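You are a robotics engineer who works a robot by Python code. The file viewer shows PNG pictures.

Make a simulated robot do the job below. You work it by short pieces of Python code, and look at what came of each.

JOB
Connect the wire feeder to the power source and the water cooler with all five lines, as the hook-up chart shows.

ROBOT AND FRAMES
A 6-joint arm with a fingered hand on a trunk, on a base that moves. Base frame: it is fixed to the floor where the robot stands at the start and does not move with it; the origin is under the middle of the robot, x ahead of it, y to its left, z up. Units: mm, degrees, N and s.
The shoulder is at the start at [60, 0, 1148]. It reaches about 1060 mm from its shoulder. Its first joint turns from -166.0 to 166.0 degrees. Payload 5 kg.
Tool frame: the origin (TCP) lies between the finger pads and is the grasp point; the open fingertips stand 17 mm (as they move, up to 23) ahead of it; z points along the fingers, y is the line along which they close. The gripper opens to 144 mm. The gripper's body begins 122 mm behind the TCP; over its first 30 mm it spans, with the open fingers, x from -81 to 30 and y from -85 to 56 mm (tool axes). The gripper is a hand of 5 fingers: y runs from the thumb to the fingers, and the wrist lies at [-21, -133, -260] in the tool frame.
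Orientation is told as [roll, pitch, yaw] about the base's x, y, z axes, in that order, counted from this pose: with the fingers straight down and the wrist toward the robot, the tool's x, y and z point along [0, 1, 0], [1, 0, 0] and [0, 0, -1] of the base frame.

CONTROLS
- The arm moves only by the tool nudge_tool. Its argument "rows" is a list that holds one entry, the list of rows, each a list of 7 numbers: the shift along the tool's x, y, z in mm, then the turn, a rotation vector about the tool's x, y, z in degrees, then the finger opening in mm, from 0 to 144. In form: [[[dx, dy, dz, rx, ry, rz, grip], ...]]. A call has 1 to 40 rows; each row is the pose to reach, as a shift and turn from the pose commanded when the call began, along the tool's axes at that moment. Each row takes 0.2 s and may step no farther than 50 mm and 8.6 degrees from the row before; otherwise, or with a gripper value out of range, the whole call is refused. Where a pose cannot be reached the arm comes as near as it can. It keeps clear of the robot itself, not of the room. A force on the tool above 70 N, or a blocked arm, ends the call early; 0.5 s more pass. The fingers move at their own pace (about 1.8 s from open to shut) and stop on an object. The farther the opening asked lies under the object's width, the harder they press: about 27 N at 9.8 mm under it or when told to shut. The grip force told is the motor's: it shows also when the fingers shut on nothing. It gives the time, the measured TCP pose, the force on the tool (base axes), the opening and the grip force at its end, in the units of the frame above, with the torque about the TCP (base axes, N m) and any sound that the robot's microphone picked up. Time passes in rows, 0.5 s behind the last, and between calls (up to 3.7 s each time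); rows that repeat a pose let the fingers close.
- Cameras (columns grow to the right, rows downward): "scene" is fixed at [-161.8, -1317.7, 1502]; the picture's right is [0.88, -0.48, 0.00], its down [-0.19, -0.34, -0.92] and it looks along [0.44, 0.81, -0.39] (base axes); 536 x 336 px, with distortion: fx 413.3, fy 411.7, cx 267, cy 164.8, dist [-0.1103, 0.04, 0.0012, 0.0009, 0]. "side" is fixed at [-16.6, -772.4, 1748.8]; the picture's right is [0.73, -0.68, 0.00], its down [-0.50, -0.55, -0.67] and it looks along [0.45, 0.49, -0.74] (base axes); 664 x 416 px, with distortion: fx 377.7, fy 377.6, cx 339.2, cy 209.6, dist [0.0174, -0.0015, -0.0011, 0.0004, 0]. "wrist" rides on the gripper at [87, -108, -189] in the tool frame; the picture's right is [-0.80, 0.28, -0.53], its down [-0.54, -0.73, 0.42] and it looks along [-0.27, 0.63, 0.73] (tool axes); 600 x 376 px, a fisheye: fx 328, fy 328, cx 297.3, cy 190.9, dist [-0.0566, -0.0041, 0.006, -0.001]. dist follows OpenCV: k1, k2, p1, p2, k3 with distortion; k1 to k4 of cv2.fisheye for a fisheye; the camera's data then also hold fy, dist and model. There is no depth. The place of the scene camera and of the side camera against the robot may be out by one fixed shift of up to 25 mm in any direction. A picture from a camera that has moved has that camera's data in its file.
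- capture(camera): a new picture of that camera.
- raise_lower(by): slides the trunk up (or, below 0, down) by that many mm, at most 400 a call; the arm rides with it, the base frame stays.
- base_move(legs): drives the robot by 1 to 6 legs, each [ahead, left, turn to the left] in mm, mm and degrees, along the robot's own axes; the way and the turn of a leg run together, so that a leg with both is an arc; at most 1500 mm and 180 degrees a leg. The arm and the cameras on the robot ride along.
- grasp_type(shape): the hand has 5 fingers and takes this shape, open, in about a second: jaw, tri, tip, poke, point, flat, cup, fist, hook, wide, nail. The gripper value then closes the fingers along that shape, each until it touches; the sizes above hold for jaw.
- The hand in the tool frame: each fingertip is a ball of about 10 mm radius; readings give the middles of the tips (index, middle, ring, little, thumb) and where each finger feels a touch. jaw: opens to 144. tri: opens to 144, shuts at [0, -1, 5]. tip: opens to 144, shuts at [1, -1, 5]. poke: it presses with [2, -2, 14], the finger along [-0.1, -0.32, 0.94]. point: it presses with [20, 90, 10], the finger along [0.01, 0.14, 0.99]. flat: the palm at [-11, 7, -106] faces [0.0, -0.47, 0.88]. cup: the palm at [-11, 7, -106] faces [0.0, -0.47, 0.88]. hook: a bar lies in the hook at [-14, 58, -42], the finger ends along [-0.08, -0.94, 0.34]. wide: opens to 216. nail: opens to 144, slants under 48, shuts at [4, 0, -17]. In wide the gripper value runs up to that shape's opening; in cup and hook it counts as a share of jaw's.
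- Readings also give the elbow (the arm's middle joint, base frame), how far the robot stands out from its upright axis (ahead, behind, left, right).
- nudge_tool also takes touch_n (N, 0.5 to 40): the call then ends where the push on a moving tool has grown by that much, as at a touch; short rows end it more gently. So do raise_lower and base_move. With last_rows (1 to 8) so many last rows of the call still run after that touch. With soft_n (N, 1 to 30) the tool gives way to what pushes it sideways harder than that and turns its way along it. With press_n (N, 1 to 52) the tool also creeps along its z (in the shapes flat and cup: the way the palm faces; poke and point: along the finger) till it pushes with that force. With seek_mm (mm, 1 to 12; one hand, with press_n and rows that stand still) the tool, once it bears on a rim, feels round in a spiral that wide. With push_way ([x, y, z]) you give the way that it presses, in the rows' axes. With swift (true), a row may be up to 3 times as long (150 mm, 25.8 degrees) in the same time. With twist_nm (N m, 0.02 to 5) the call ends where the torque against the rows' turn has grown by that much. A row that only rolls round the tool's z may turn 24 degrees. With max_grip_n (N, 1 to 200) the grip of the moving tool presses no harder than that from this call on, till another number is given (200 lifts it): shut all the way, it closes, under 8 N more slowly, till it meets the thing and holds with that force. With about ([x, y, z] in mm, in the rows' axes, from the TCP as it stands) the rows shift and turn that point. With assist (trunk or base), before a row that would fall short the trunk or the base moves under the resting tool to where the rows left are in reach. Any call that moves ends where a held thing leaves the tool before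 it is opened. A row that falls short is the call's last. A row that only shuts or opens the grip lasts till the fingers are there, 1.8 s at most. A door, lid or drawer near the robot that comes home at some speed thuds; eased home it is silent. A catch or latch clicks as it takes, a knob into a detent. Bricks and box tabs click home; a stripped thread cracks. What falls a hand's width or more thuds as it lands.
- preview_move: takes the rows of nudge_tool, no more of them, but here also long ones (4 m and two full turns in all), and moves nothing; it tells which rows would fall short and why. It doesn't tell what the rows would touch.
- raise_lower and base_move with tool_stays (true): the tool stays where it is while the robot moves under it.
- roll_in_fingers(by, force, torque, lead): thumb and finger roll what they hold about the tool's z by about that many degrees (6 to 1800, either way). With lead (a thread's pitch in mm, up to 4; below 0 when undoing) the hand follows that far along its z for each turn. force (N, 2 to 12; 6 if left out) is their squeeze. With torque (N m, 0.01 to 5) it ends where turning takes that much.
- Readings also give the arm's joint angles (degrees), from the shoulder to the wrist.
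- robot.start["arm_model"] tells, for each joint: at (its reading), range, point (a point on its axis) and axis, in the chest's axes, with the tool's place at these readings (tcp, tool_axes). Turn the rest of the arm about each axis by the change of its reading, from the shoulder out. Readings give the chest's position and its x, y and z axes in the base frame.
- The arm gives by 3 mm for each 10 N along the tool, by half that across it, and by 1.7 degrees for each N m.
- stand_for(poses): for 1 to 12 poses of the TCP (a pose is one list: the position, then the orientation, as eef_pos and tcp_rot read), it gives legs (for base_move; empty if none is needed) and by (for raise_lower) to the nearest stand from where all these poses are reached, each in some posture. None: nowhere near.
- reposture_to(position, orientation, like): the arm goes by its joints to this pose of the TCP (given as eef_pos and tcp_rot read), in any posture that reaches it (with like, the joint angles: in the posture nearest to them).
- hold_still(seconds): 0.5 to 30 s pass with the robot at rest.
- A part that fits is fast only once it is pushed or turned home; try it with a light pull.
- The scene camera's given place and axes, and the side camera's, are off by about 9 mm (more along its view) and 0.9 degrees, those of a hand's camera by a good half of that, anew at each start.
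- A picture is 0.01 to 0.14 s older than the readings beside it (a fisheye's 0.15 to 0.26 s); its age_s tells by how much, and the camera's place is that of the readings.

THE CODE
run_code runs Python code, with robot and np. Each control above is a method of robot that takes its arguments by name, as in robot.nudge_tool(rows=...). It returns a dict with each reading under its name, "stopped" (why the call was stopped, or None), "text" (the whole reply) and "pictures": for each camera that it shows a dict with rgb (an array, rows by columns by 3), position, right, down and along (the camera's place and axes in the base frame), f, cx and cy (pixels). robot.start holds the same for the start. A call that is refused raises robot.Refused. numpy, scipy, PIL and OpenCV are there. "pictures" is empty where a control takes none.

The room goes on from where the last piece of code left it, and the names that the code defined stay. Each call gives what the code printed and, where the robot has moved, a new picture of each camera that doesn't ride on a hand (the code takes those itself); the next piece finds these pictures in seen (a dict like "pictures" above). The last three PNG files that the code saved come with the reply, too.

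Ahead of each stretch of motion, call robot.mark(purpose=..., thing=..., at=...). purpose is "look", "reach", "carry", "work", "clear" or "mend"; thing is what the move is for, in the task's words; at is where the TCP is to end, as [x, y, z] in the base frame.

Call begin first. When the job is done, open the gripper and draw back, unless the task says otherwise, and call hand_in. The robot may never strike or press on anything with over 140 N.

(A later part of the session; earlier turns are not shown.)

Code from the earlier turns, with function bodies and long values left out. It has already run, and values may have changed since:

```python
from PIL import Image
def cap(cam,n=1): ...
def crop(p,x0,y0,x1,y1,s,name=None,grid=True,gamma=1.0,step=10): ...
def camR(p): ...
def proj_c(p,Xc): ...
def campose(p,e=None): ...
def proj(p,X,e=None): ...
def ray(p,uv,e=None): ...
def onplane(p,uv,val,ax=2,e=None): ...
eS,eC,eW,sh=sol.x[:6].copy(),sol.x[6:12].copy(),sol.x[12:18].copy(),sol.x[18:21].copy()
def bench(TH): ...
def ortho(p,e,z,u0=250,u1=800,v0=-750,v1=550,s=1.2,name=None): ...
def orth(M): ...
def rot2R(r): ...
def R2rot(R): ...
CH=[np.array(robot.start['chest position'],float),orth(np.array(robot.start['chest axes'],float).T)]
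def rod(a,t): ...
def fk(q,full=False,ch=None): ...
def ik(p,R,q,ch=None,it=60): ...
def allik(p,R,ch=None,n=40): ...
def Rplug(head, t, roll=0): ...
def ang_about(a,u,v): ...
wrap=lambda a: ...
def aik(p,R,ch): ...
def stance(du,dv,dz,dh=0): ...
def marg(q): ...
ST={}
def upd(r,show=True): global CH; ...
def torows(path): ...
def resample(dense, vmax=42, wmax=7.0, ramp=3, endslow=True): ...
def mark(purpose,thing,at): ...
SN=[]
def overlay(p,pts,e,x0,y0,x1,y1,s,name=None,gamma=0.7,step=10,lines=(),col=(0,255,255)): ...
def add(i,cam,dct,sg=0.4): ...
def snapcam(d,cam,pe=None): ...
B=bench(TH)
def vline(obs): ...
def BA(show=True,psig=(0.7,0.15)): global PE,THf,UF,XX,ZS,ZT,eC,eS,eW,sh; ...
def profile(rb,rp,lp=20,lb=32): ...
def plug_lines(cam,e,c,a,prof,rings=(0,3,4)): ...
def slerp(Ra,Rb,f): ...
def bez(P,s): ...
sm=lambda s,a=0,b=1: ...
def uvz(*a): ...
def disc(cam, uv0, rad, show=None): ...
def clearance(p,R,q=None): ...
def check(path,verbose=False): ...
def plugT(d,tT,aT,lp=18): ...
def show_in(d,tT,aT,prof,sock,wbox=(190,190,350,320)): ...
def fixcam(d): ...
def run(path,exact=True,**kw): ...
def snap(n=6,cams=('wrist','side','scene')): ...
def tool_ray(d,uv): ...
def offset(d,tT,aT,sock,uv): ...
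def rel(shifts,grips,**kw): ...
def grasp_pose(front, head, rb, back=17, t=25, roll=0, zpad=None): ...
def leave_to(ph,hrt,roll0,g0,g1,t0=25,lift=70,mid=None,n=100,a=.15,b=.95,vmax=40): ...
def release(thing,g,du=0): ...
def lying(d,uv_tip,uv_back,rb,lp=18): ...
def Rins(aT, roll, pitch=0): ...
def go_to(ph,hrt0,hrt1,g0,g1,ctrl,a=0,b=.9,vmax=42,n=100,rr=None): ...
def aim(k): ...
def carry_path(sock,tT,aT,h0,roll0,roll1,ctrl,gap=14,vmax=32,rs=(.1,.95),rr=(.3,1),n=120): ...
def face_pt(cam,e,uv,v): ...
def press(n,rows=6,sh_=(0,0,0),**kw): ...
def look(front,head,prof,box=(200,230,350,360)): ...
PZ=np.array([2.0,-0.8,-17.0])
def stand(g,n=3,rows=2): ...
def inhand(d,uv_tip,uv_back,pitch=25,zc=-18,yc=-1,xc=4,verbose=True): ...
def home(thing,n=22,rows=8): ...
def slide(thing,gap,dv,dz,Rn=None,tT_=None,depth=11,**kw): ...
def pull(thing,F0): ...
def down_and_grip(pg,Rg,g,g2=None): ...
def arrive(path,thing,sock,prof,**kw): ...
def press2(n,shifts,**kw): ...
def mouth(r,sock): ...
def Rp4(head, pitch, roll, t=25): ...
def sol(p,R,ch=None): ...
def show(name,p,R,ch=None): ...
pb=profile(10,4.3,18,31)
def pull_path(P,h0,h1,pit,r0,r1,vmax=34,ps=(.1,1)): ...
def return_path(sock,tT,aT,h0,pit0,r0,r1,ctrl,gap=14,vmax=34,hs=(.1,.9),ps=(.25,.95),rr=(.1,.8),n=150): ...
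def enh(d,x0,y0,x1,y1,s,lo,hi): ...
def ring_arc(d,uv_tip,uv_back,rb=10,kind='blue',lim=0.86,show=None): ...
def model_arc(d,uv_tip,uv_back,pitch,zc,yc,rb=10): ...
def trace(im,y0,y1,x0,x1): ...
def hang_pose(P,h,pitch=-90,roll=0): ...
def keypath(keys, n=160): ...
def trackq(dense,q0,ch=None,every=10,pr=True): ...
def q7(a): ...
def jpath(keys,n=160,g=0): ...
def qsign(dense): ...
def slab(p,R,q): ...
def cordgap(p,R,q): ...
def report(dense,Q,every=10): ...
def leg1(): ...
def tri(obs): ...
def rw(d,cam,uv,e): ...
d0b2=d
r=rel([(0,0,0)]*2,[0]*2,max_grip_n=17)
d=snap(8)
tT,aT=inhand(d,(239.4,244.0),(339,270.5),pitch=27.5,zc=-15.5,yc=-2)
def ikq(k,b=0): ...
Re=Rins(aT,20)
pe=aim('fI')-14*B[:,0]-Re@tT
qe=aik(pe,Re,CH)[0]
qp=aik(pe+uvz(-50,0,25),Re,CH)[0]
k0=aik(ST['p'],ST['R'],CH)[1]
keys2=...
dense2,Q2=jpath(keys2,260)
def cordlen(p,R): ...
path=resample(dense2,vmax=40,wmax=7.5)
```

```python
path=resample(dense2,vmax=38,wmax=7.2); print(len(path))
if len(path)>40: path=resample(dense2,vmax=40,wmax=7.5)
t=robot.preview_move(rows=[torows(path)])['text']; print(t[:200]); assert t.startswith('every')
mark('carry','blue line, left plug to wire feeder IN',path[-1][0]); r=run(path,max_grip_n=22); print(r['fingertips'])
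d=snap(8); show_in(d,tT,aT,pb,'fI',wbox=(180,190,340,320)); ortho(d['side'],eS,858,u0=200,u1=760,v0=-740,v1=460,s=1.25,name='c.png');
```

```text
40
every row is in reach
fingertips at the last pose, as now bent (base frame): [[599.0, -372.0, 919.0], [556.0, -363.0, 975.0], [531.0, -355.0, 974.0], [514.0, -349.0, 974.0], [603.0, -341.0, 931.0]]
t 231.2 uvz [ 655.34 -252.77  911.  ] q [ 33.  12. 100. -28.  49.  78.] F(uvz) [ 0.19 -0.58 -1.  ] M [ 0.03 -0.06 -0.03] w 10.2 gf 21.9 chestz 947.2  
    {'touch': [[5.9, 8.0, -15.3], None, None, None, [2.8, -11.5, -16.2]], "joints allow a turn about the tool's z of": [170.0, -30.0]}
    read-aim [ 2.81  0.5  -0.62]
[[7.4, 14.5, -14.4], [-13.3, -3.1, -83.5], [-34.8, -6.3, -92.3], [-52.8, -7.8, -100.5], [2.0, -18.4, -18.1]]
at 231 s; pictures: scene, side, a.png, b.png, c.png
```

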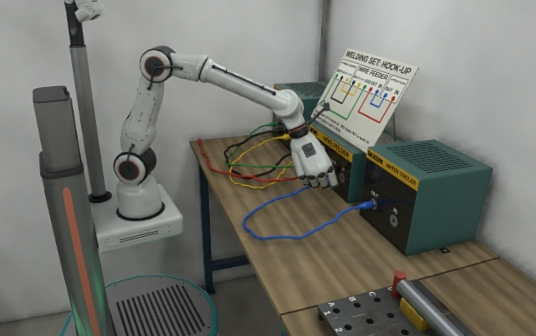

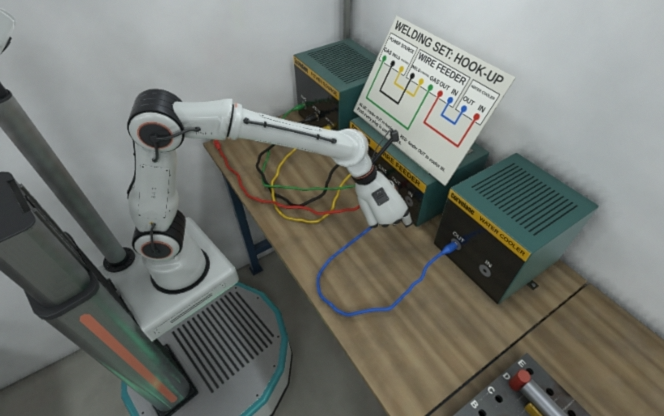

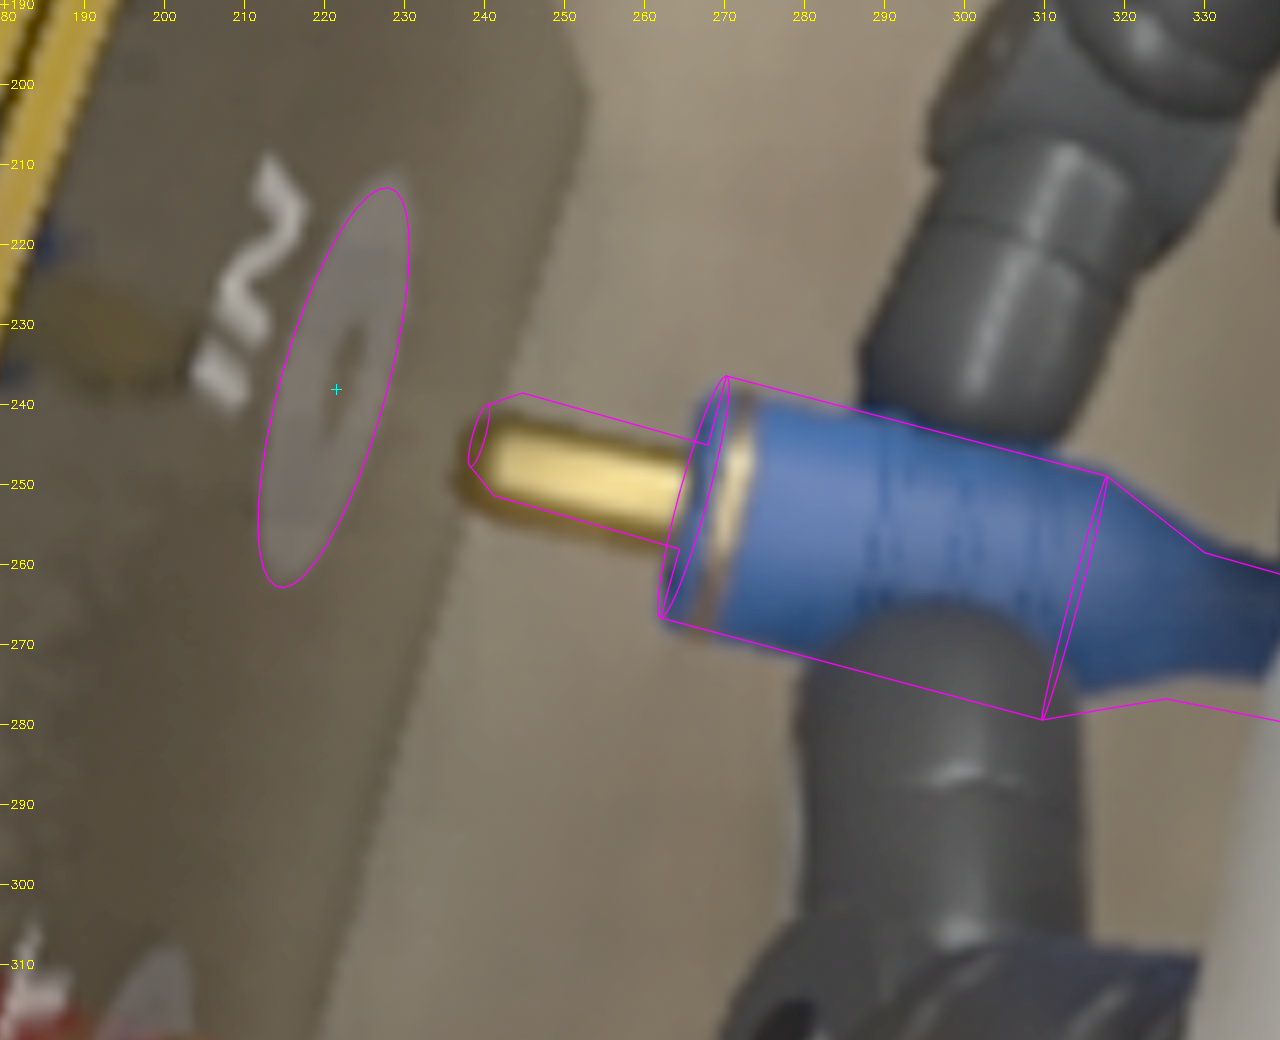

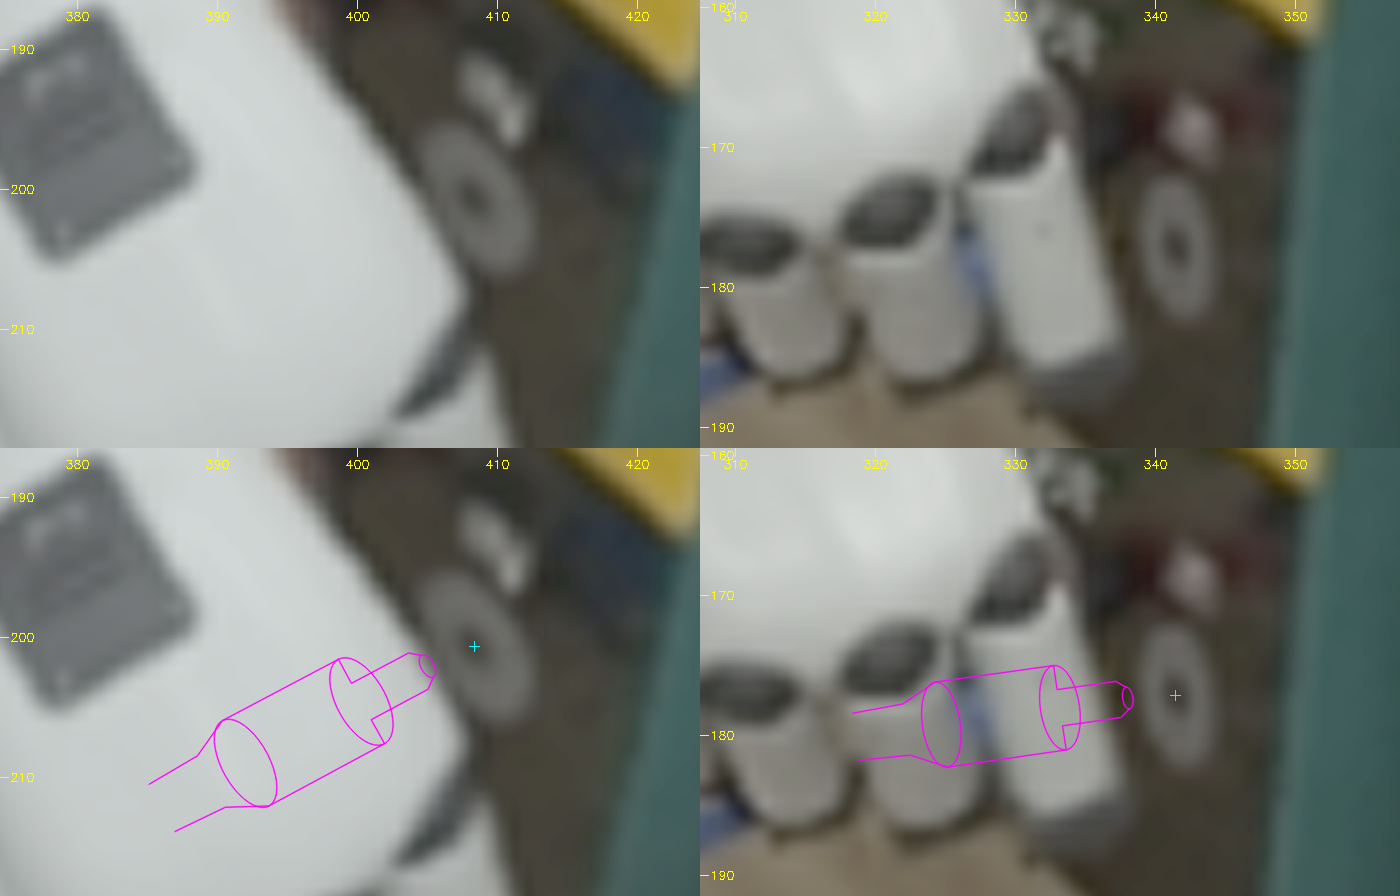

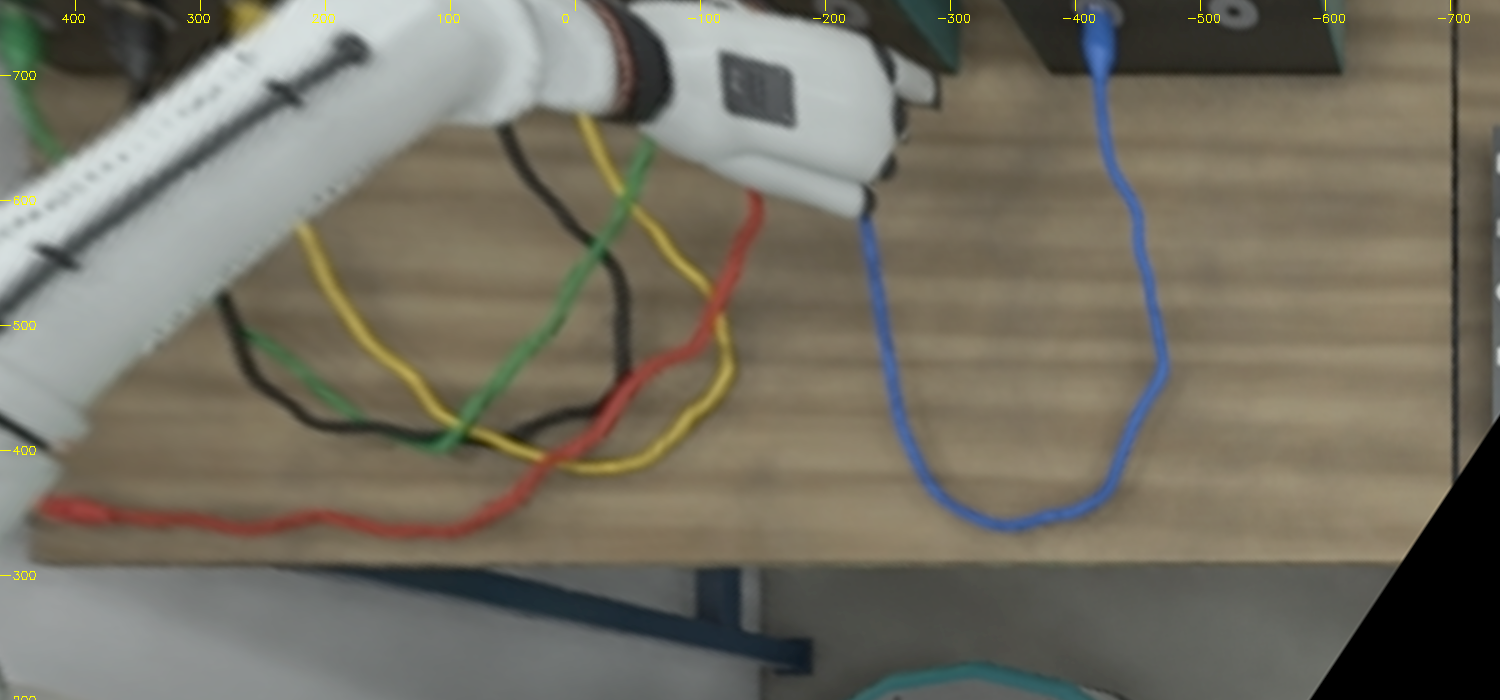

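```python
d=snap(14)
ut,ub=(236.2,246.9),(338.5,267.3)
print(ring_arc(d,ut,ub)[0],[round(model_arc(d,ut,ub,pt,-15,-2),2) for pt in(20,25,30)])
for pt in(24,26,28):
    tT,aT=inhand(d,ut,ub,pitch=pt,zc=-15.0,yc=-2.2); offset(d,tT,aT,'fI',(222.3,237.3))
a=enh(d,200,203,260,273,11,35,100)
tT,aT=inhand(d,ut,ub,pitch=26,zc=-15.0,yc=-2.2); c,ax=plugT(d,tT,aT,18)
overlay(d['wrist'],[],eW,225,220,350,295,10,'b.png',lines=plug_lines(d['wrist'],eW,c,ax,pb),gamma=0.6)
Image.fromarray(a).save('a.png'); print(ST['p']@B)
Rn=Rins(aT,20); print({k:int(v) for k,v in clearance(aim('fI')+21*B[:,0]-Rn@tT,Rn).items()})
```

```text
[33.93  0.    1.05] [np.float64(1.17), np.float64(-0.3), np.float64(-1.8)]
tip [39.16 -8.54  0.76] axis [ 0.9  -0.16  0.4 ] yaw -9.2 at pinch [  4.    -2.33 -14.89]
socket seen [ 701.47 -256.43  926.  ] model [ 701.73 -255.92  925.46] tip [ 689.95 -252.58  929.74] axis [0.99 0.08 0.09] sock-tip [11.52 -3.84 -3.74]
tip [38.85 -7.88  2.11] axis [ 0.89 -0.14  0.43] yaw -8.1 at pinch [  4.    -2.33 -14.89]
socket seen [ 701.47 -256.43  926.  ] model [ 701.73 -255.92  925.46] tip [ 690.27 -252.76  928.25] axis [1.   0.07 0.05] sock-tip [11.21 -3.67 -2.25]
tip [38.54 -7.21  3.47] axis [ 0.88 -0.12  0.47] yaw -7.1 at pinch [  4.    -2.33 -14.89]
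socket seen [ 701.47 -256.43  926.  ] model [ 701.73 -255.92  925.46] tip [ 690.59 -252.94  926.74] axis [1.   0.07 0.02] sock-tip [10.89 -3.49 -0.74]
tip [38.85 -7.88  2.11] axis [ 0.89 -0.14  0.43] yaw -8.1 at pinch [  4.    -2.33 -14.89]
[ 654.46 -252.84  911.11]
{'power': 284, 'feeder': 6, 'cooler': 54, 'wall': 573, 'fixture': 368, 'chart': 58, 'table': 61}
at 231 s; pictures: b.png, a.png
```

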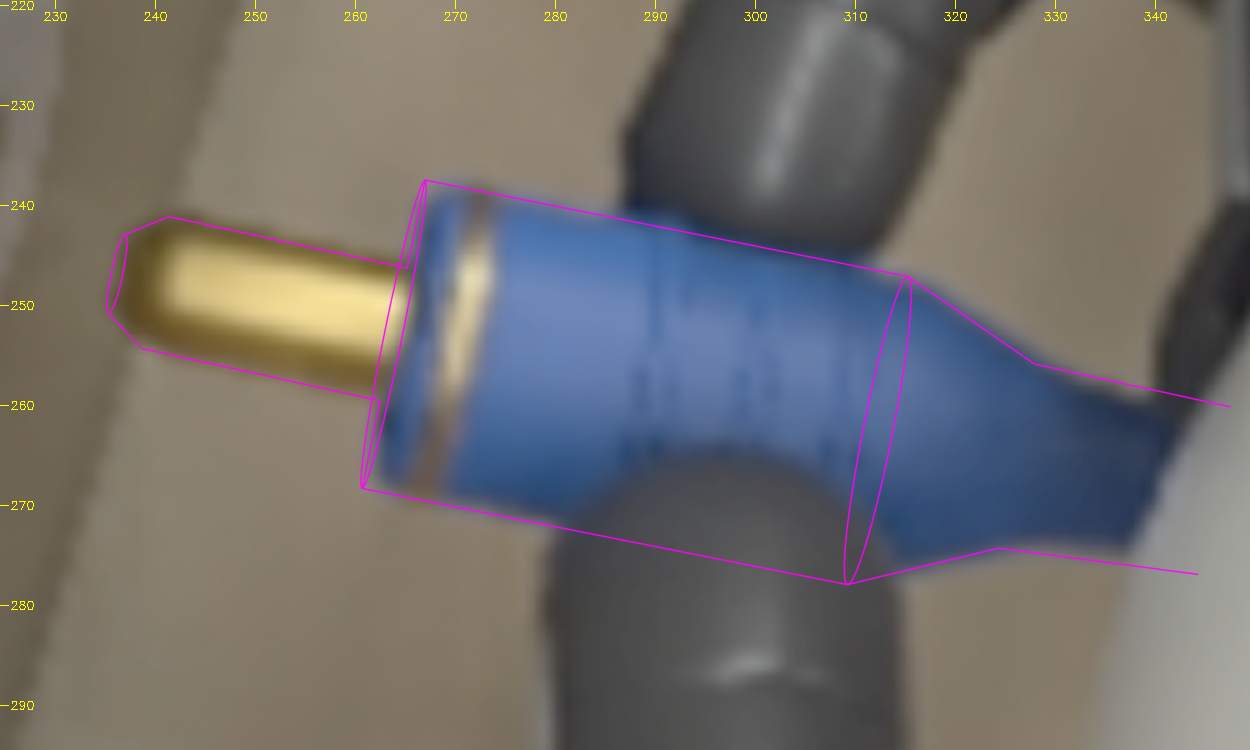

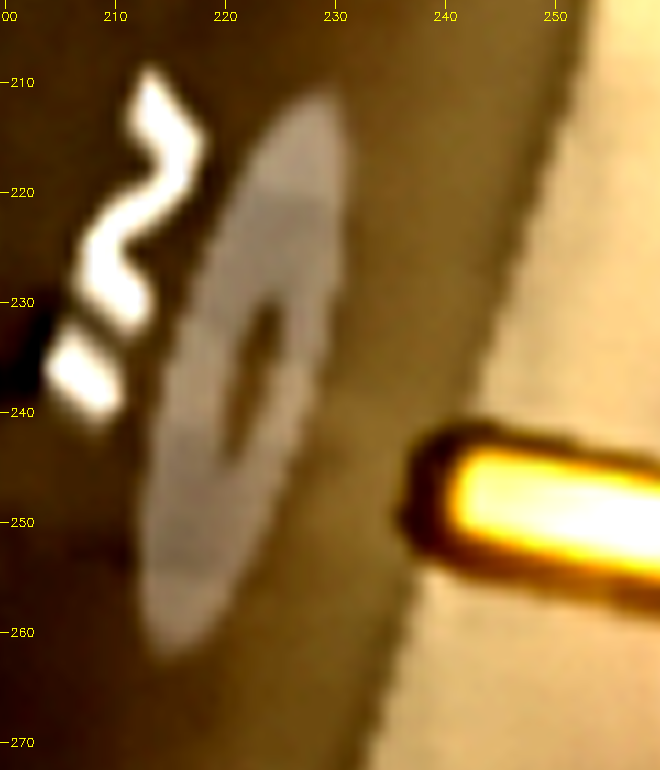

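```python
print('skewed state',ring_arc(d0b2,(233.7,248.7),(341,262.3))[0],[round(model_arc(d0b2,(233.7,248.7),(341,262.3),pt,-15,-2),2) for pt in(20,25,30)])
tT,aT=inhand(d,ut,ub,pitch=22.8,zc=-15.0,yc=-2.2); S=offset(d,tT,aT,'fI',(222.1,236.9))
Rn=Rins(aT,20); p0,Ra=ST['p'].copy(),ST['R'].copy(); T0=p0+Ra@tT
T1=S+uvz(-6.5,0.2,0.8)
path=[]
for f in(0.35,0.75,1):
    R=slerp(Ra,Rn,f); path.append((T0+(T1-T0)*f-R@tT,R,0))
check(path); print({k:int(v) for k,v in clearance(aim('fI')+20*B[:,0]-Rn@tT,Rn).items()})
mark('work','blue line, left plug into wire feeder IN',path[-1][0]+uvz(24,0,0))
r=run(path); print(r['fingertips'][0],r['fingertips'][4])
d=snap(14); show_in(d,tT,aT,pb,'fI',wbox=(190,190,350,320))
```

```text
skewed state [34.32  0.    0.89] [np.float64(1.61), np.float64(0.17), np.float64(-1.31)]
tip [39.34 -8.93 -0.04] axis [ 0.91 -0.17  0.38] yaw -9.8 at pinch [  4.    -2.33 -14.89]
socket seen [ 701.68 -256.64  926.  ] model [ 701.73 -255.92  925.46] tip [ 689.77 -252.48  930.62] axis [0.99 0.08 0.12] sock-tip [11.92 -4.16 -4.62]
rows 3 ik err 0.0 margin 49 maxstep 5 end q [ 31.  16.  92. -35.  62.  80.] {'feeder': 31, 'cooler': 73, 'chart': 72, 'table': 61}
{'power': 280, 'feeder': 4, 'cooler': 52, 'wall': 574, 'fixture': 369, 'chart': 49, 'table': 61}
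t 232.3 uvz [ 656.94 -252.62  910.3 ] q [ 31.  17.  92. -36.  63.  80.] F(uvz) [ 0.19  1.35 -0.7 ] M [-0.03 -0.05 -0.02] w 10.6 gf 22.0 chestz 947.1  
    {'touch': [[2.9, 8.1, -15.4], None, None, None, [3.2, -11.3, -16.1]], "joints allow a turn about the tool's z of": [90.0, -40.0]}
    read-aim [-1.01  1.14 -1.23]
[4.7, 14.2, -15.5] [3.3, -19.1, -17.6]
at 233 s; pictures: scene, side, a.png, b.png
```

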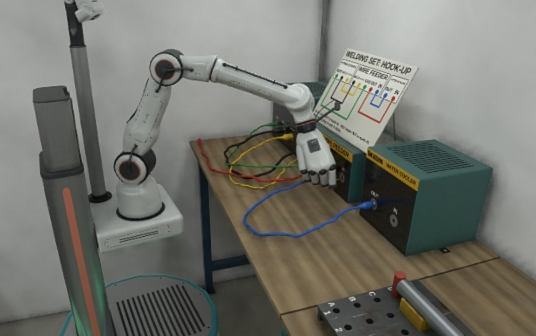

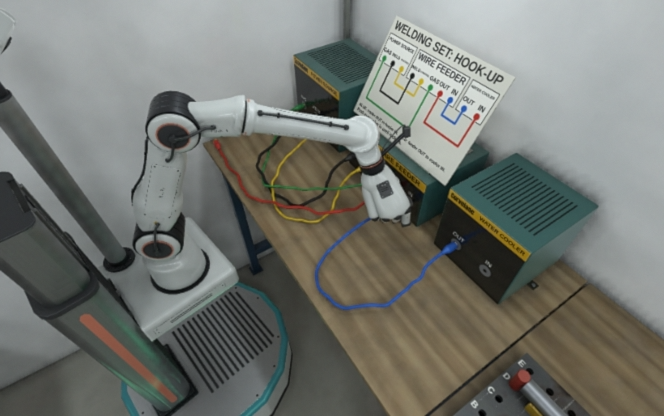

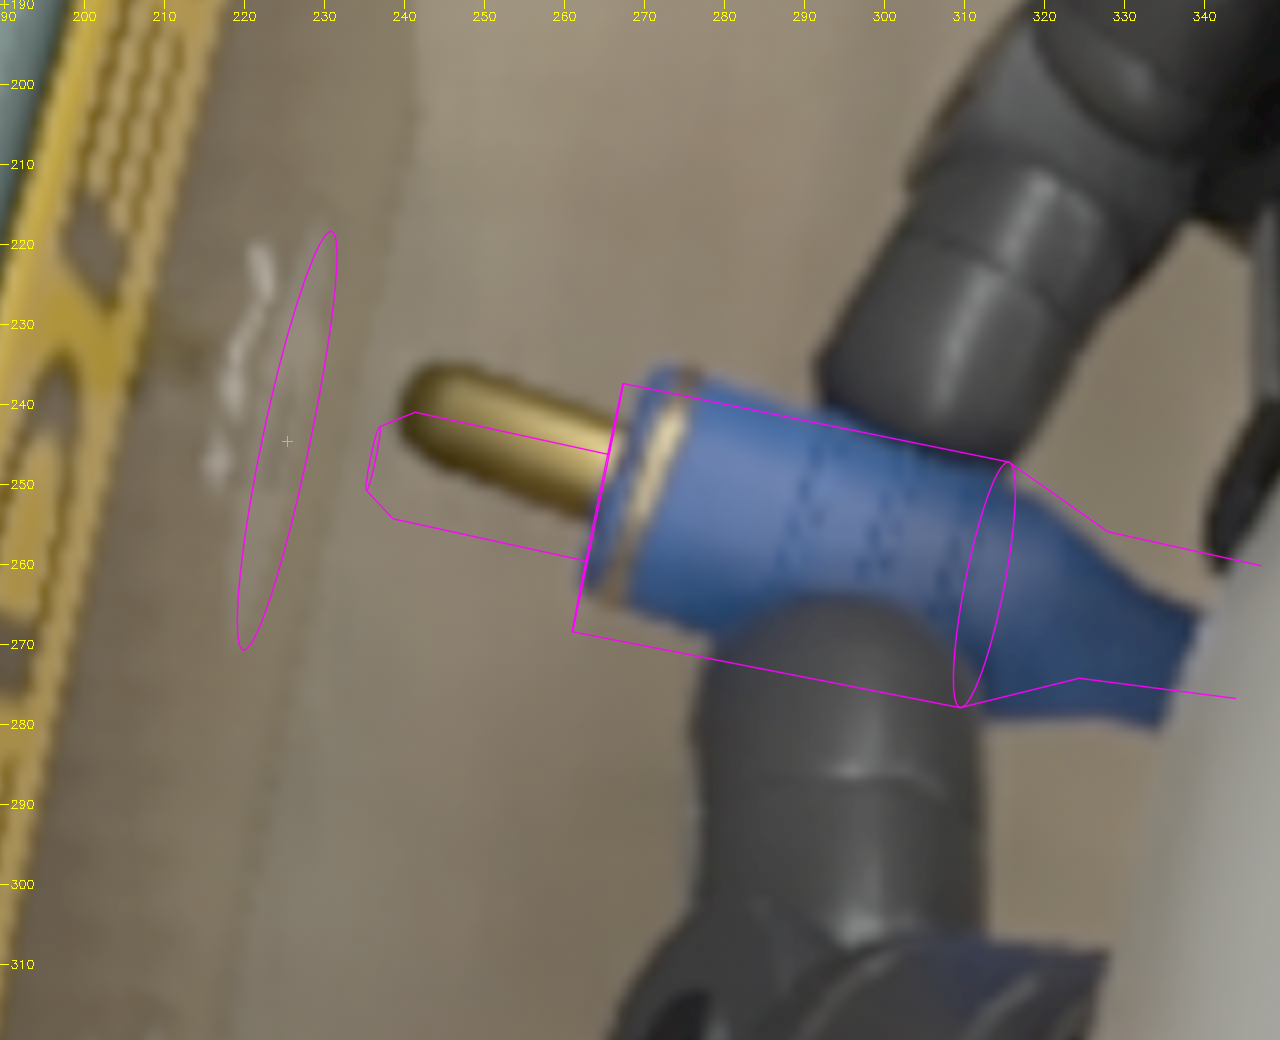

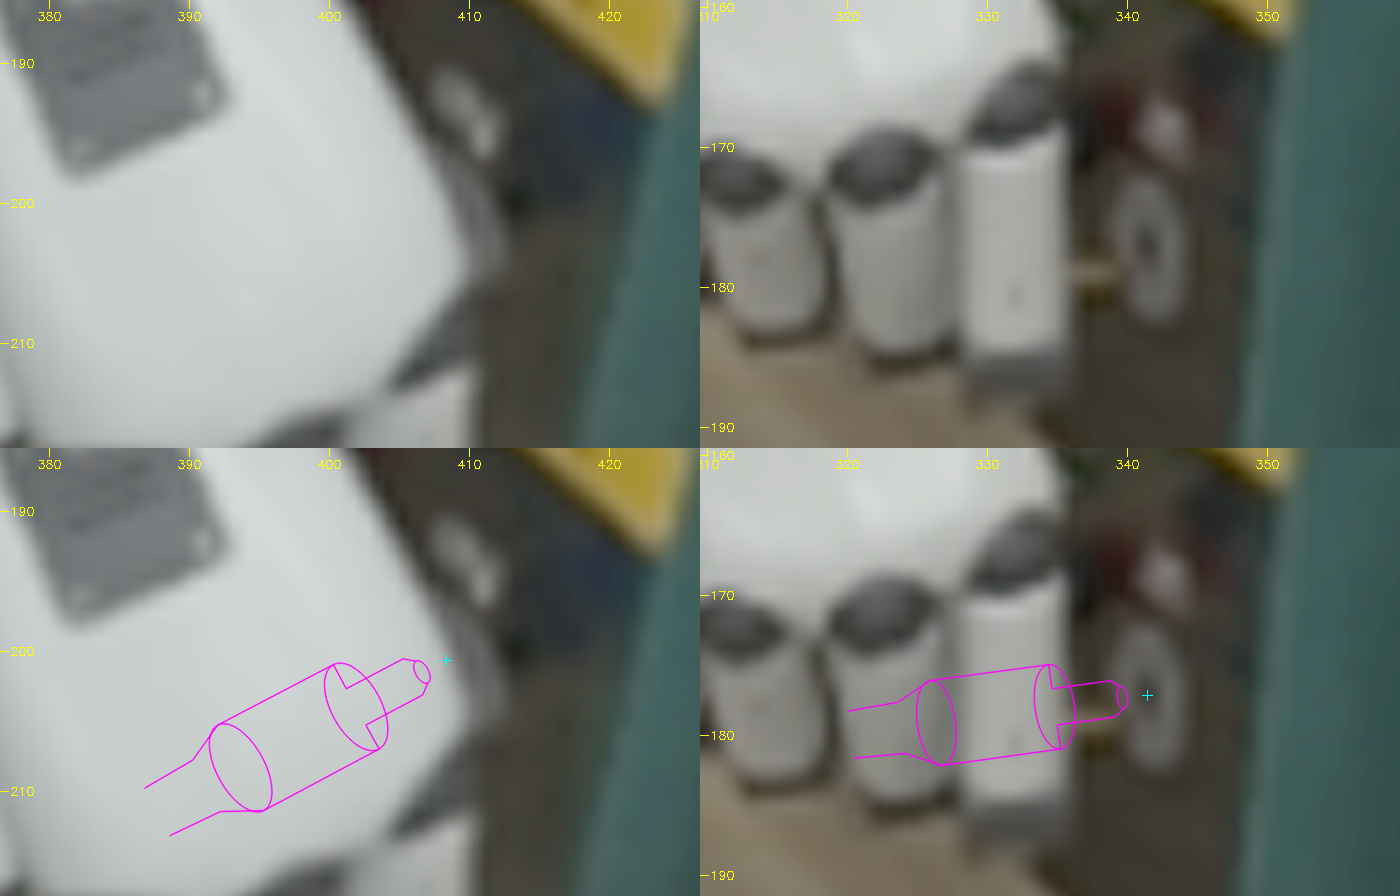

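```python
d=snap(24)
ut,ub=(239.3,240.3),(337,273.2)
print(ring_arc(d,ut,ub)[0],[round(model_arc(d,ut,ub,pt,-15,-2),2) for pt in(20,25,30)])
def gold_row(d,x0,x1,y0,y1):
    im=d['scene']['rgb'].astype(float); g=(im[...,0]-im[...,2])[y0:y1,x0:x1+1].mean(1); lum=im[y0:y1,x0:x1+1].mean((1,2)); w=np.clip(g-np.median(g)-2,0,None)
    print('  chroma',g.round(),'lum',lum.round()); return (w*np.arange(y0,y1)).sum()/w.sum()
def pin_z(d,ut,ub,xs,y,zc=-15,yc=-2):
    for pt in(19,22,25,28,31):
        T,a=inhand(d,ut,ub,pitch=pt,zc=zc,yc=yc,verbose=False); P=[d['p']+d['R']@(T-a*s) for s in(0,20)]; uv=proj(d['scene'],P,eC)
        yy=uv[0,1]+(uv[1,1]-uv[0,1])*(xs-uv[0,0])/(uv[1,0]-uv[0,0]); print('  pitch',pt,'tip',(P[0]@B).round(1),'axis',(d['R']@a@B).round(2),'row %.2f vs %.2f'%(yy,y))
y=gold_row(d,337,338,174,185); pin_z(d,ut,ub,337.5,y)
dg=[s for s in SN if abs((s['p']@B)[0]-652)<2 and abs((s['p']@B)[1]+122)<3][-1]; print('green',dg['p']@B)
y=gold_row(dg,318,319,158,168); pin_z(dg,(240.7,233.5),(336.5,274.5),318.5,y,-16,-1.2)
dr=[s for s in SN if abs((s['p']@B)[0]-652)<2 and abs((s['p']@B)[1]+186)<3][-1]; print('red',dr['p']@B)
y=gold_row(dr,327,328,165,176); pin_z(dr,(240.4,236.9),(338,269.5),327.5,y,-16,-0.2)
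Image.fromarray(enh(d,205,208,265,278,11,55,110)).save('a.png')
crop(d['scene'],326,166,350,190,30,'b.png',gamma=0.5,step=2);
```

```text
[33.06 -0.02 -0.4 ] [np.float64(0.24), np.float64(-1.26), np.float64(-2.77)]
  chroma [ 9.  8. 10. 12. 18. 22. 20. 14. 10.  8.  8.] lum [19. 19. 20. 19. 30. 51. 27. 14. 17. 19. 20.]
  pitch 19 tip [ 693.7 -260.5  926.5] axis [ 0.99 -0.13  0.02] row 178.02 vs 179.13
  pitch 22 tip [ 693.8 -260.8  924.3] axis [ 0.99 -0.13 -0.04] row 178.51 vs 179.13
  pitch 25 tip [ 694.  -261.2  922. ] axis [ 0.99 -0.14 -0.1 ] row 179.01 vs 179.13
  pitch 28 tip [ 694.2 -261.5  919.7] axis [ 0.98 -0.15 -0.15] row 179.52 vs 179.13
  pitch 31 tip [ 694.3 -261.8  917.4] axis [ 0.97 -0.15 -0.21] row 180.04 vs 179.13
green [ 651.82 -122.4   910.84]
  chroma [10.  9. 12. 16. 24. 28. 23. 16. 10.  8.] lum [12. 18. 22. 24. 44. 52. 33. 21. 25. 25.]
  pitch 19 tip [ 687.8 -130.1  928.9] axis [ 0.99 -0.1   0.07] row 162.89 vs 162.89
  pitch 22 tip [ 688.2 -130.4  926.7] axis [ 0.99 -0.11  0.01] row 163.37 vs 162.89
  pitch 25 tip [ 688.5 -130.8  924.3] axis [ 0.99 -0.12 -0.05] row 163.86 vs 162.89
  pitch 28 tip [ 689.  -131.2  922. ] axis [ 0.99 -0.13 -0.11] row 164.34 vs 162.89
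  pitch 31 tip [ 689.4 -131.6  919.5] axis [ 0.98 -0.13 -0.16] row 164.83 vs 162.89
red [ 651.85 -185.53  909.87]
  chroma [ 7.  9.  9. 10. 13. 15. 14. 10.  8.  8.  6.] lum [19. 22. 22. 22. 26. 40. 30. 25. 34. 38. 42.]
  pitch 19 tip [ 687.3 -189.7  928.8] axis [1.   0.02 0.1 ] row 169.31 vs 170.16
  pitch 22 tip [ 687.6 -190.   926.5] axis [1.   0.01 0.04] row 169.88 vs 170.16
  pitch 25 tip [ 688.  -190.3  924.3] axis [ 1.    0.   -0.02] row 170.45 vs 170.16
  pitch 28 tip [ 688.4 -190.7  921.9] axis [ 1.   -0.01 -0.08] row 171.02 vs 170.16
  pitch 31 tip [ 688.8 -191.   919.6] axis [ 0.99 -0.01 -0.14] row 171.60 vs 170.16
at 233 s; pictures: a.png, b.png
```

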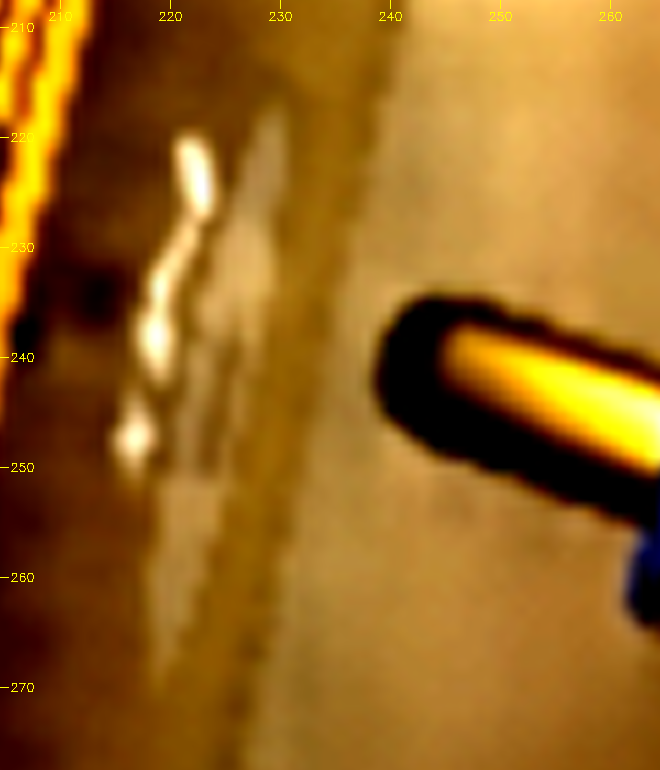

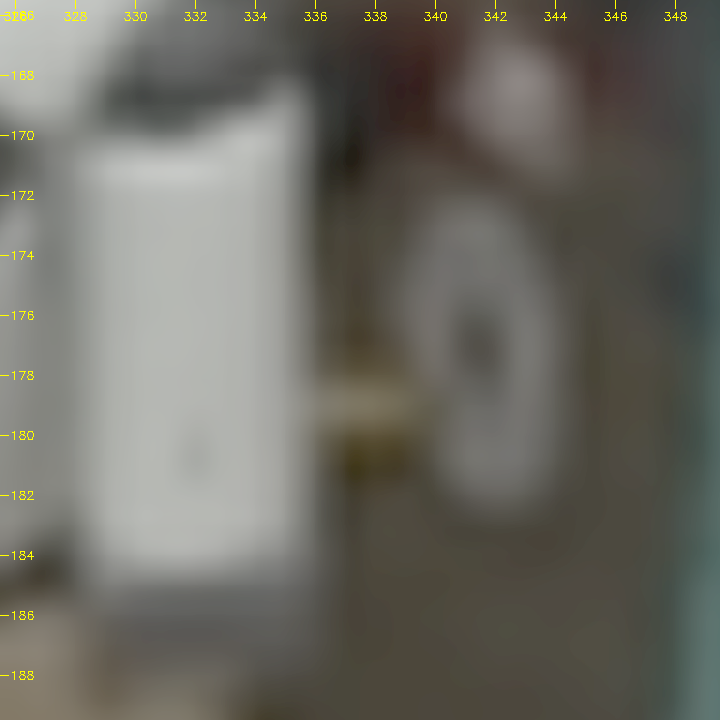

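```python
tT,aT=inhand(d,ut,ub,pitch=25.1,zc=-15.0,yc=-2.0); S=offset(d,tT,aT,'fI',(224.3,243.7))
Rn=Rins(aT,20); p0,Ra=ST['p'].copy(),ST['R'].copy(); T0=p0+Ra@tT
T1=S+uvz(-6.5,0.0,0.4)
path=[]
for f in(0.35,0.75,1):
    R=slerp(Ra,Rn,f); path.append((T0+(T1-T0)*f-R@tT,R,0))
mark('work','blue line, left plug into wire feeder IN',path[-1][0]+uvz(24,0,0))
r=run(path); print(r['fingertips'][0],r['fingertips'][4])
d=snap(16); show_in(d,tT,aT,pb,'fI',wbox=(190,190,350,320))
```

```text
tip [38.84 -2.78  1.88] axis [ 0.91 -0.    0.42] yaw -0.3 at pinch [  4.    -2.59 -14.44]
socket seen [ 702.52 -256.33  926.  ] model [ 701.73 -255.92  925.46] tip [ 694.   -261.18  921.96] axis [ 0.99 -0.14 -0.1 ] sock-tip [8.51 4.84 4.04]
t 233.8 uvz [ 659.66 -255.01  910.4 ] q [ 34.  14.  98. -26.  50.  72.] F(uvz) [ 0.23  0.44 -0.2 ] M [ 0.05 -0.03 -0.03] w 10.6 gf 22.3 chestz 947.1  
    {'touch': [[3.8, 8.5, -15.4], None, None, None, [2.7, -11.5, -15.9]], "joints allow a turn about the tool's z of": [110.0, -30.0]}
    read-aim [-0.38 -1.28 -1.23]
[4.7, 14.2, -15.5] [2.3, -19.0, -17.8]
at 234 s; pictures: scene, side, a.png, b.png
```

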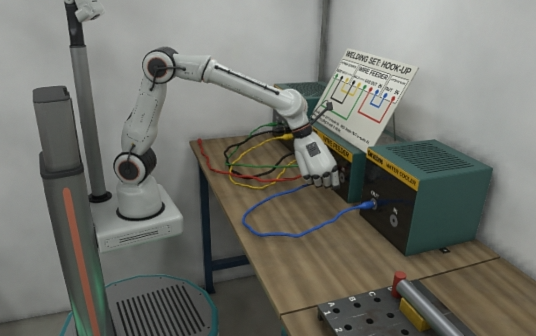

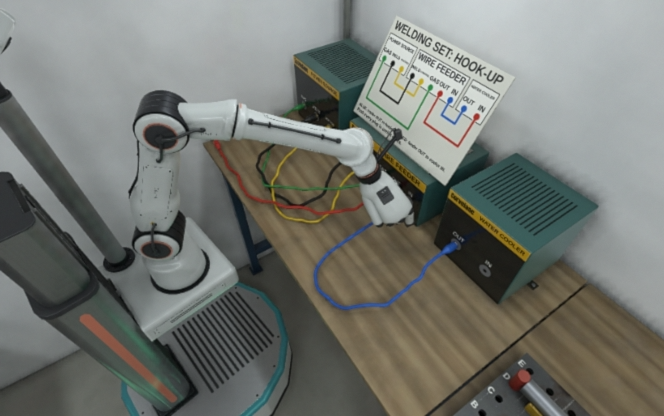

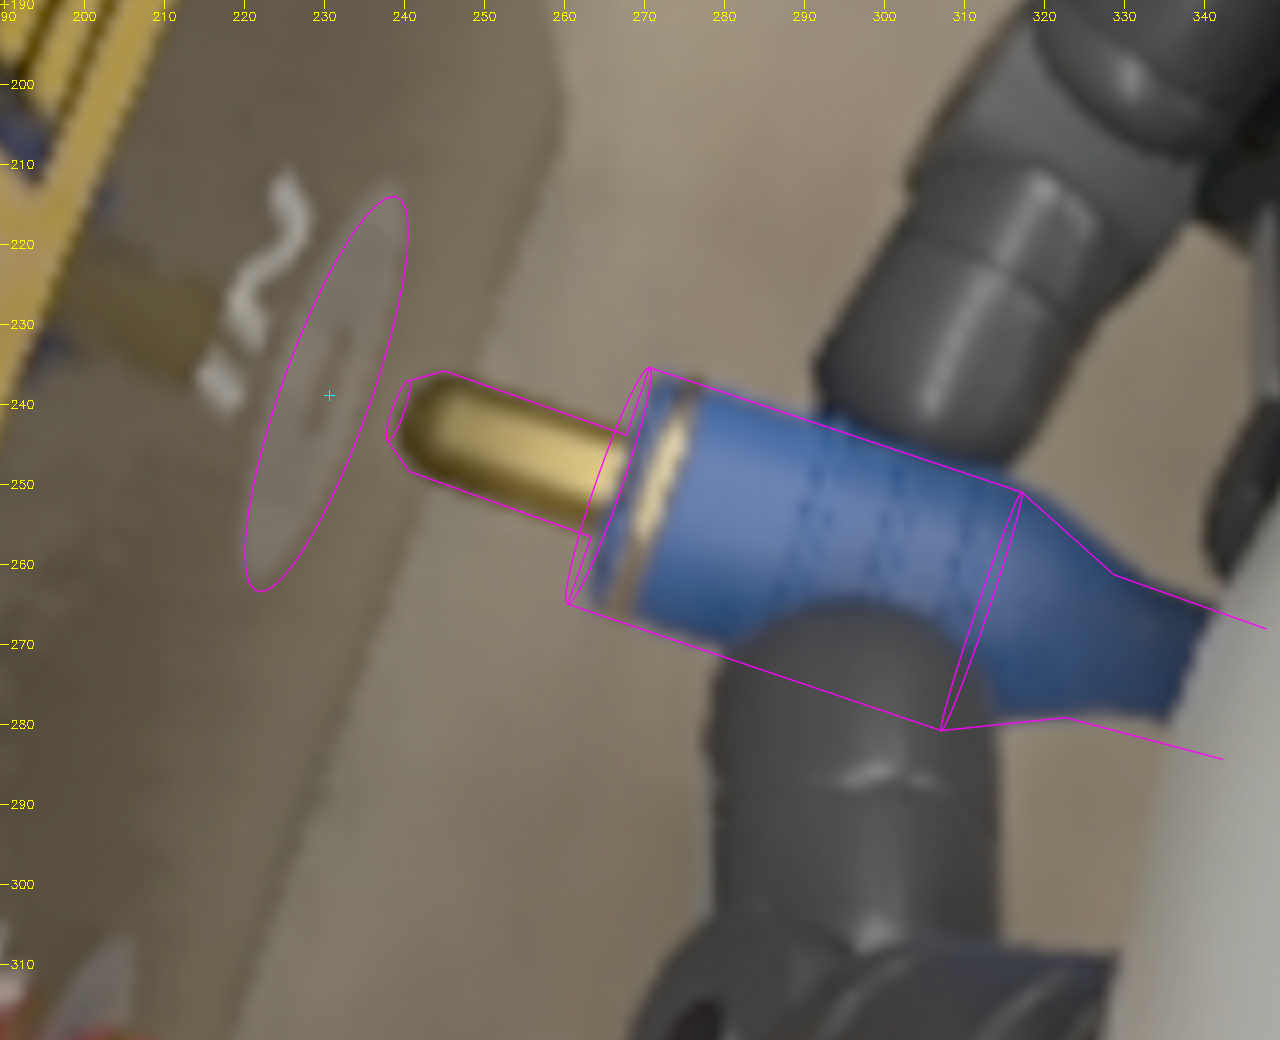

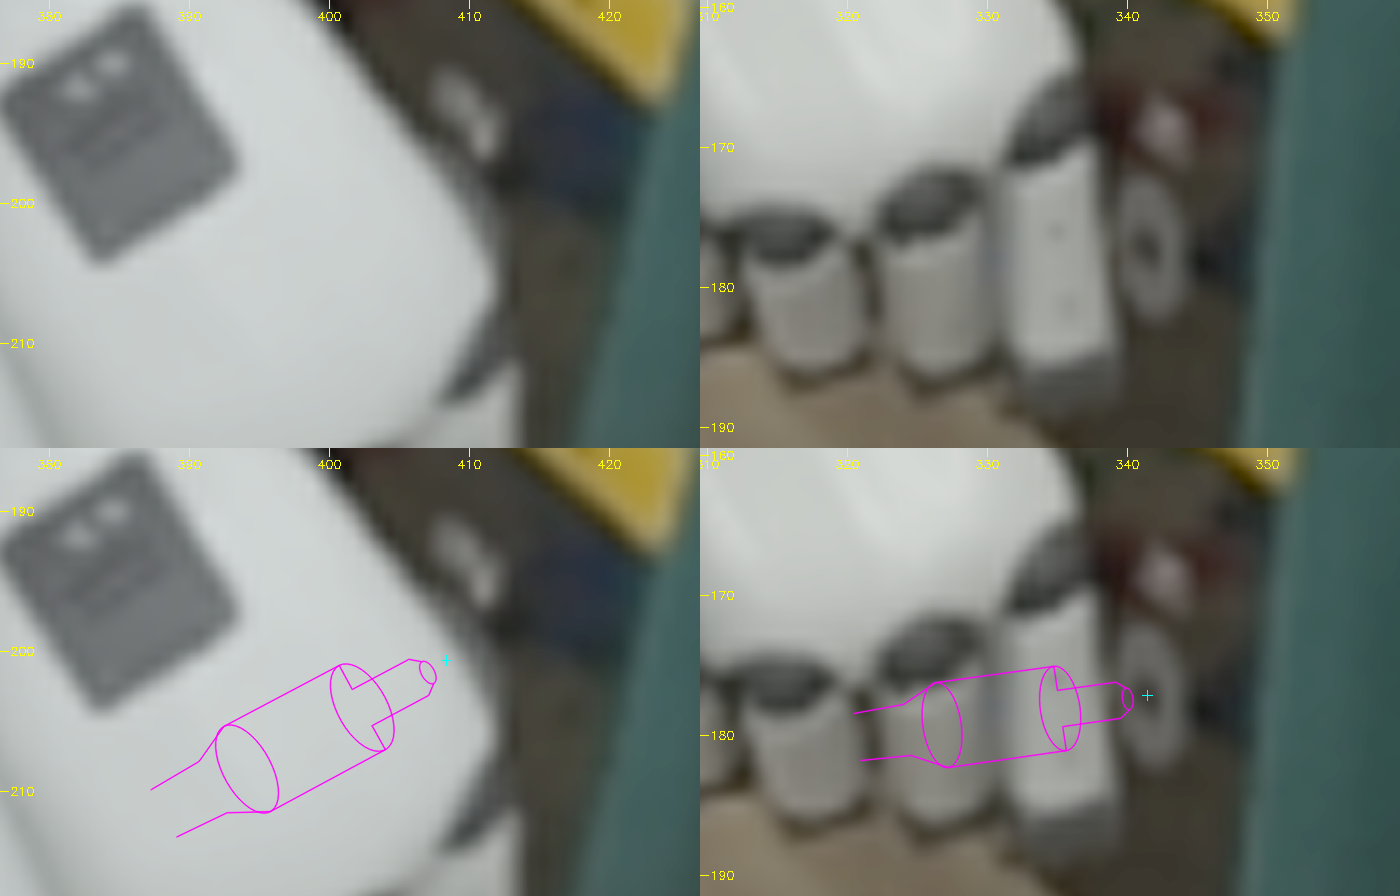

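```python
def home2(thing,n=24,dv=1.5,dz=0.6,rows=9):
    r=press2(n,[(0,dv*min(1,(i+1)/5),dz*min(1,(i+1)/5)) for i in range(rows)],max_grip_n=200); d=snap(); a=crop(d['wrist'],230,205,350,295,6,gamma=0.6); b=a
    if 'heard' in r:
        F0=-(np.array(r['ft_force'])@B)[0]; r=pull(thing,F0+2); d=snap(); b=crop(d['wrist'],230,205,350,295,6,gamma=0.6)
    Image.fromarray(np.hstack([a,b])).save('a.png'); return r
tT,aT=inhand(d,(239.4,241.0),(338,272.4),pitch=25.1,zc=-15.0,yc=-2.0); S=offset(d,tT,aT,'fI',(230.2,237.6))
e=(S-(d['p']+d['R']@tT))@B
ok=slide('blue line, left plug into wire feeder IN',e[0],e[1],e[2]+0.4,depth=11.5)
if ok: home2('blue line, left plug')
else:
    d=snap(8); show_in(d,tT,aT,pb,'fI',wbox=(190,190,350,320))
```

```text
tip [38.83 -3.05  1.44] axis [ 0.91 -0.02  0.42] yaw -1.4 at pinch [  4.    -2.13 -14.87]
socket seen [ 702.2  -256.57  926.  ] model [ 701.73 -255.92  925.46] tip [ 695.73 -256.56  926.2 ] axis [1.   0.02 0.  ] sock-tip [ 6.47 -0.02 -0.2 ]
t 235.3 uvz [ 674.34 -255.57  910.9 ] q [ 33.  16.  94. -27.  52.  73.] F(uvz) [-6.49 -3.08 -1.7 ] M [ 0.03 -0.08 -0.13] w 9.3 gf 21.6 chestz 947.2  
    {'touch': [[2.9, 8.0, -12.5], None, None, None, [-0.1, -9.5, -14.4]], "joints allow a turn about the tool's z of": [90.0, -30.0]}
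    read-aim [-3.54 -1.37 -0.33]
    depth 8.0 ok [6.1, 14.7, -15.4] [-0.2, -18.3, -18.3]
t 237.3 uvz [ 681.57 -255.21  912.1 ] q [ 33.  17.  93. -28.  53.  73.] F(uvz) [-20.17  -3.67  -0.9 ] M [ 0.07 -0.21 -0.29] w 9.3 gf 27.0 chestz 946.6  
    {'mean force': [-19.33, -1.15, -1.45], 'touch': [[9.2, 8.5, -8.8], None, None, None, [-1.6, -9.4, -14.2]], "joints allow a turn about the tool's z of": [90.0, -30.0]}
    moved [7.24 0.36 1.2 ] [9.0, 15.0, -14.9] [-3.0, -17.1, -18.8]
at 237 s; pictures: scene, side, a.png
```

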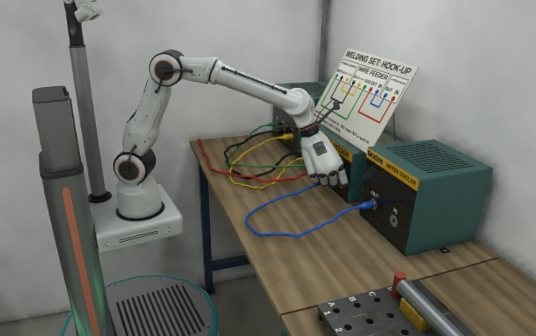

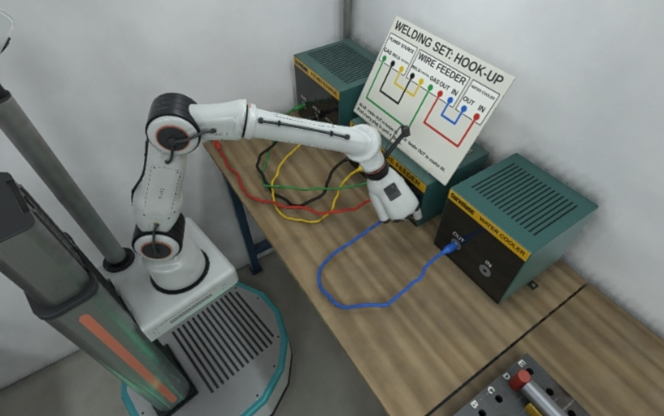

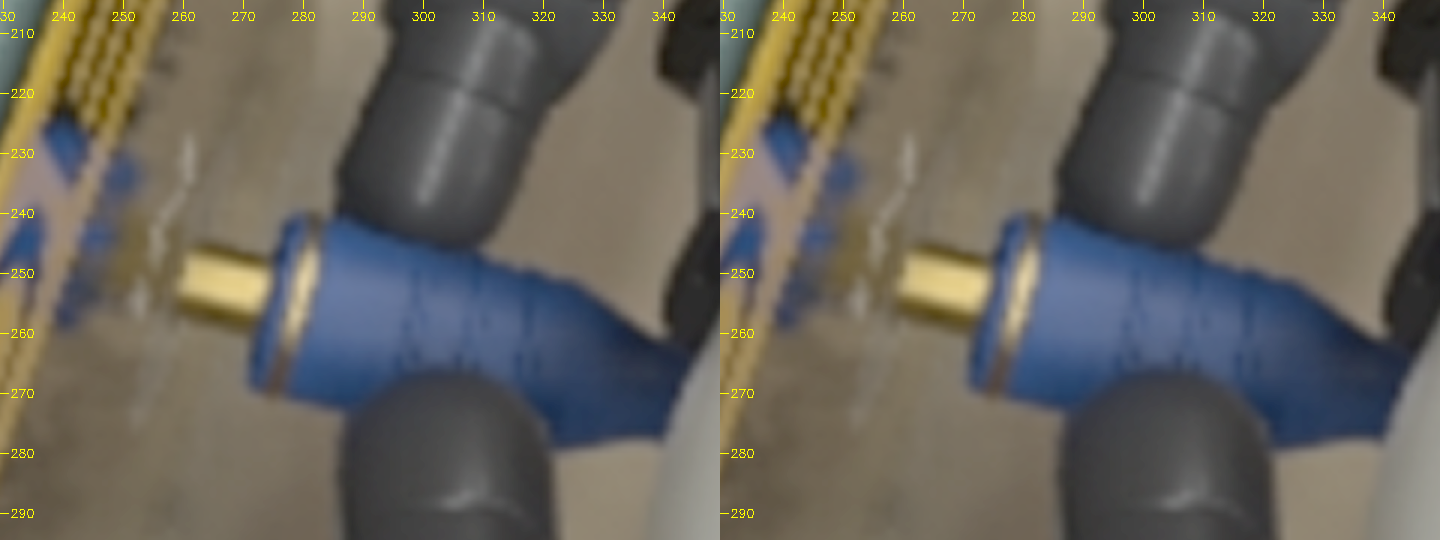

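```python
mark('mend','blue line, left plug: grip anew farther back',ST['p']+uvz(-10,0,0))
r=rel([(-3.5,-0.5,0),(-7,-1,0),(-7,-1,0)],[0,0,27]); print(r['fingertips'][0],r['fingertips'][4])
d=snap(12)
c=uvz(692.3,-256.4,926); overlay(d['wrist'],d['p']+d['tips']@d['R'].T,eW,220,200,360,320,8,'a.png',lines=plug_lines(d['wrist'],eW,c,B[:,0],pb),gamma=0.6); print(ST['p']@B)
```

```text
t 239.2 uvz [ 682.78 -252.69  911.8 ] q [ 33.  17.  93. -27.  52.  73.] F(uvz) [ 0.28 -0.46 -0.4 ] M [ 0.02 -0.02  0.03] w 28.9 gf 0.0 chestz 947.1  
    {"joints allow a turn about the tool's z of": [90.0, -30.0]}
    moved [ 1.18  2.55 -0.22]
[2.6, 24.9, -15.3] [3.3, -24.8, -17.5]
[ 683.02 -252.55  911.65]
at 239 s; pictures: scene, side, a.png
```

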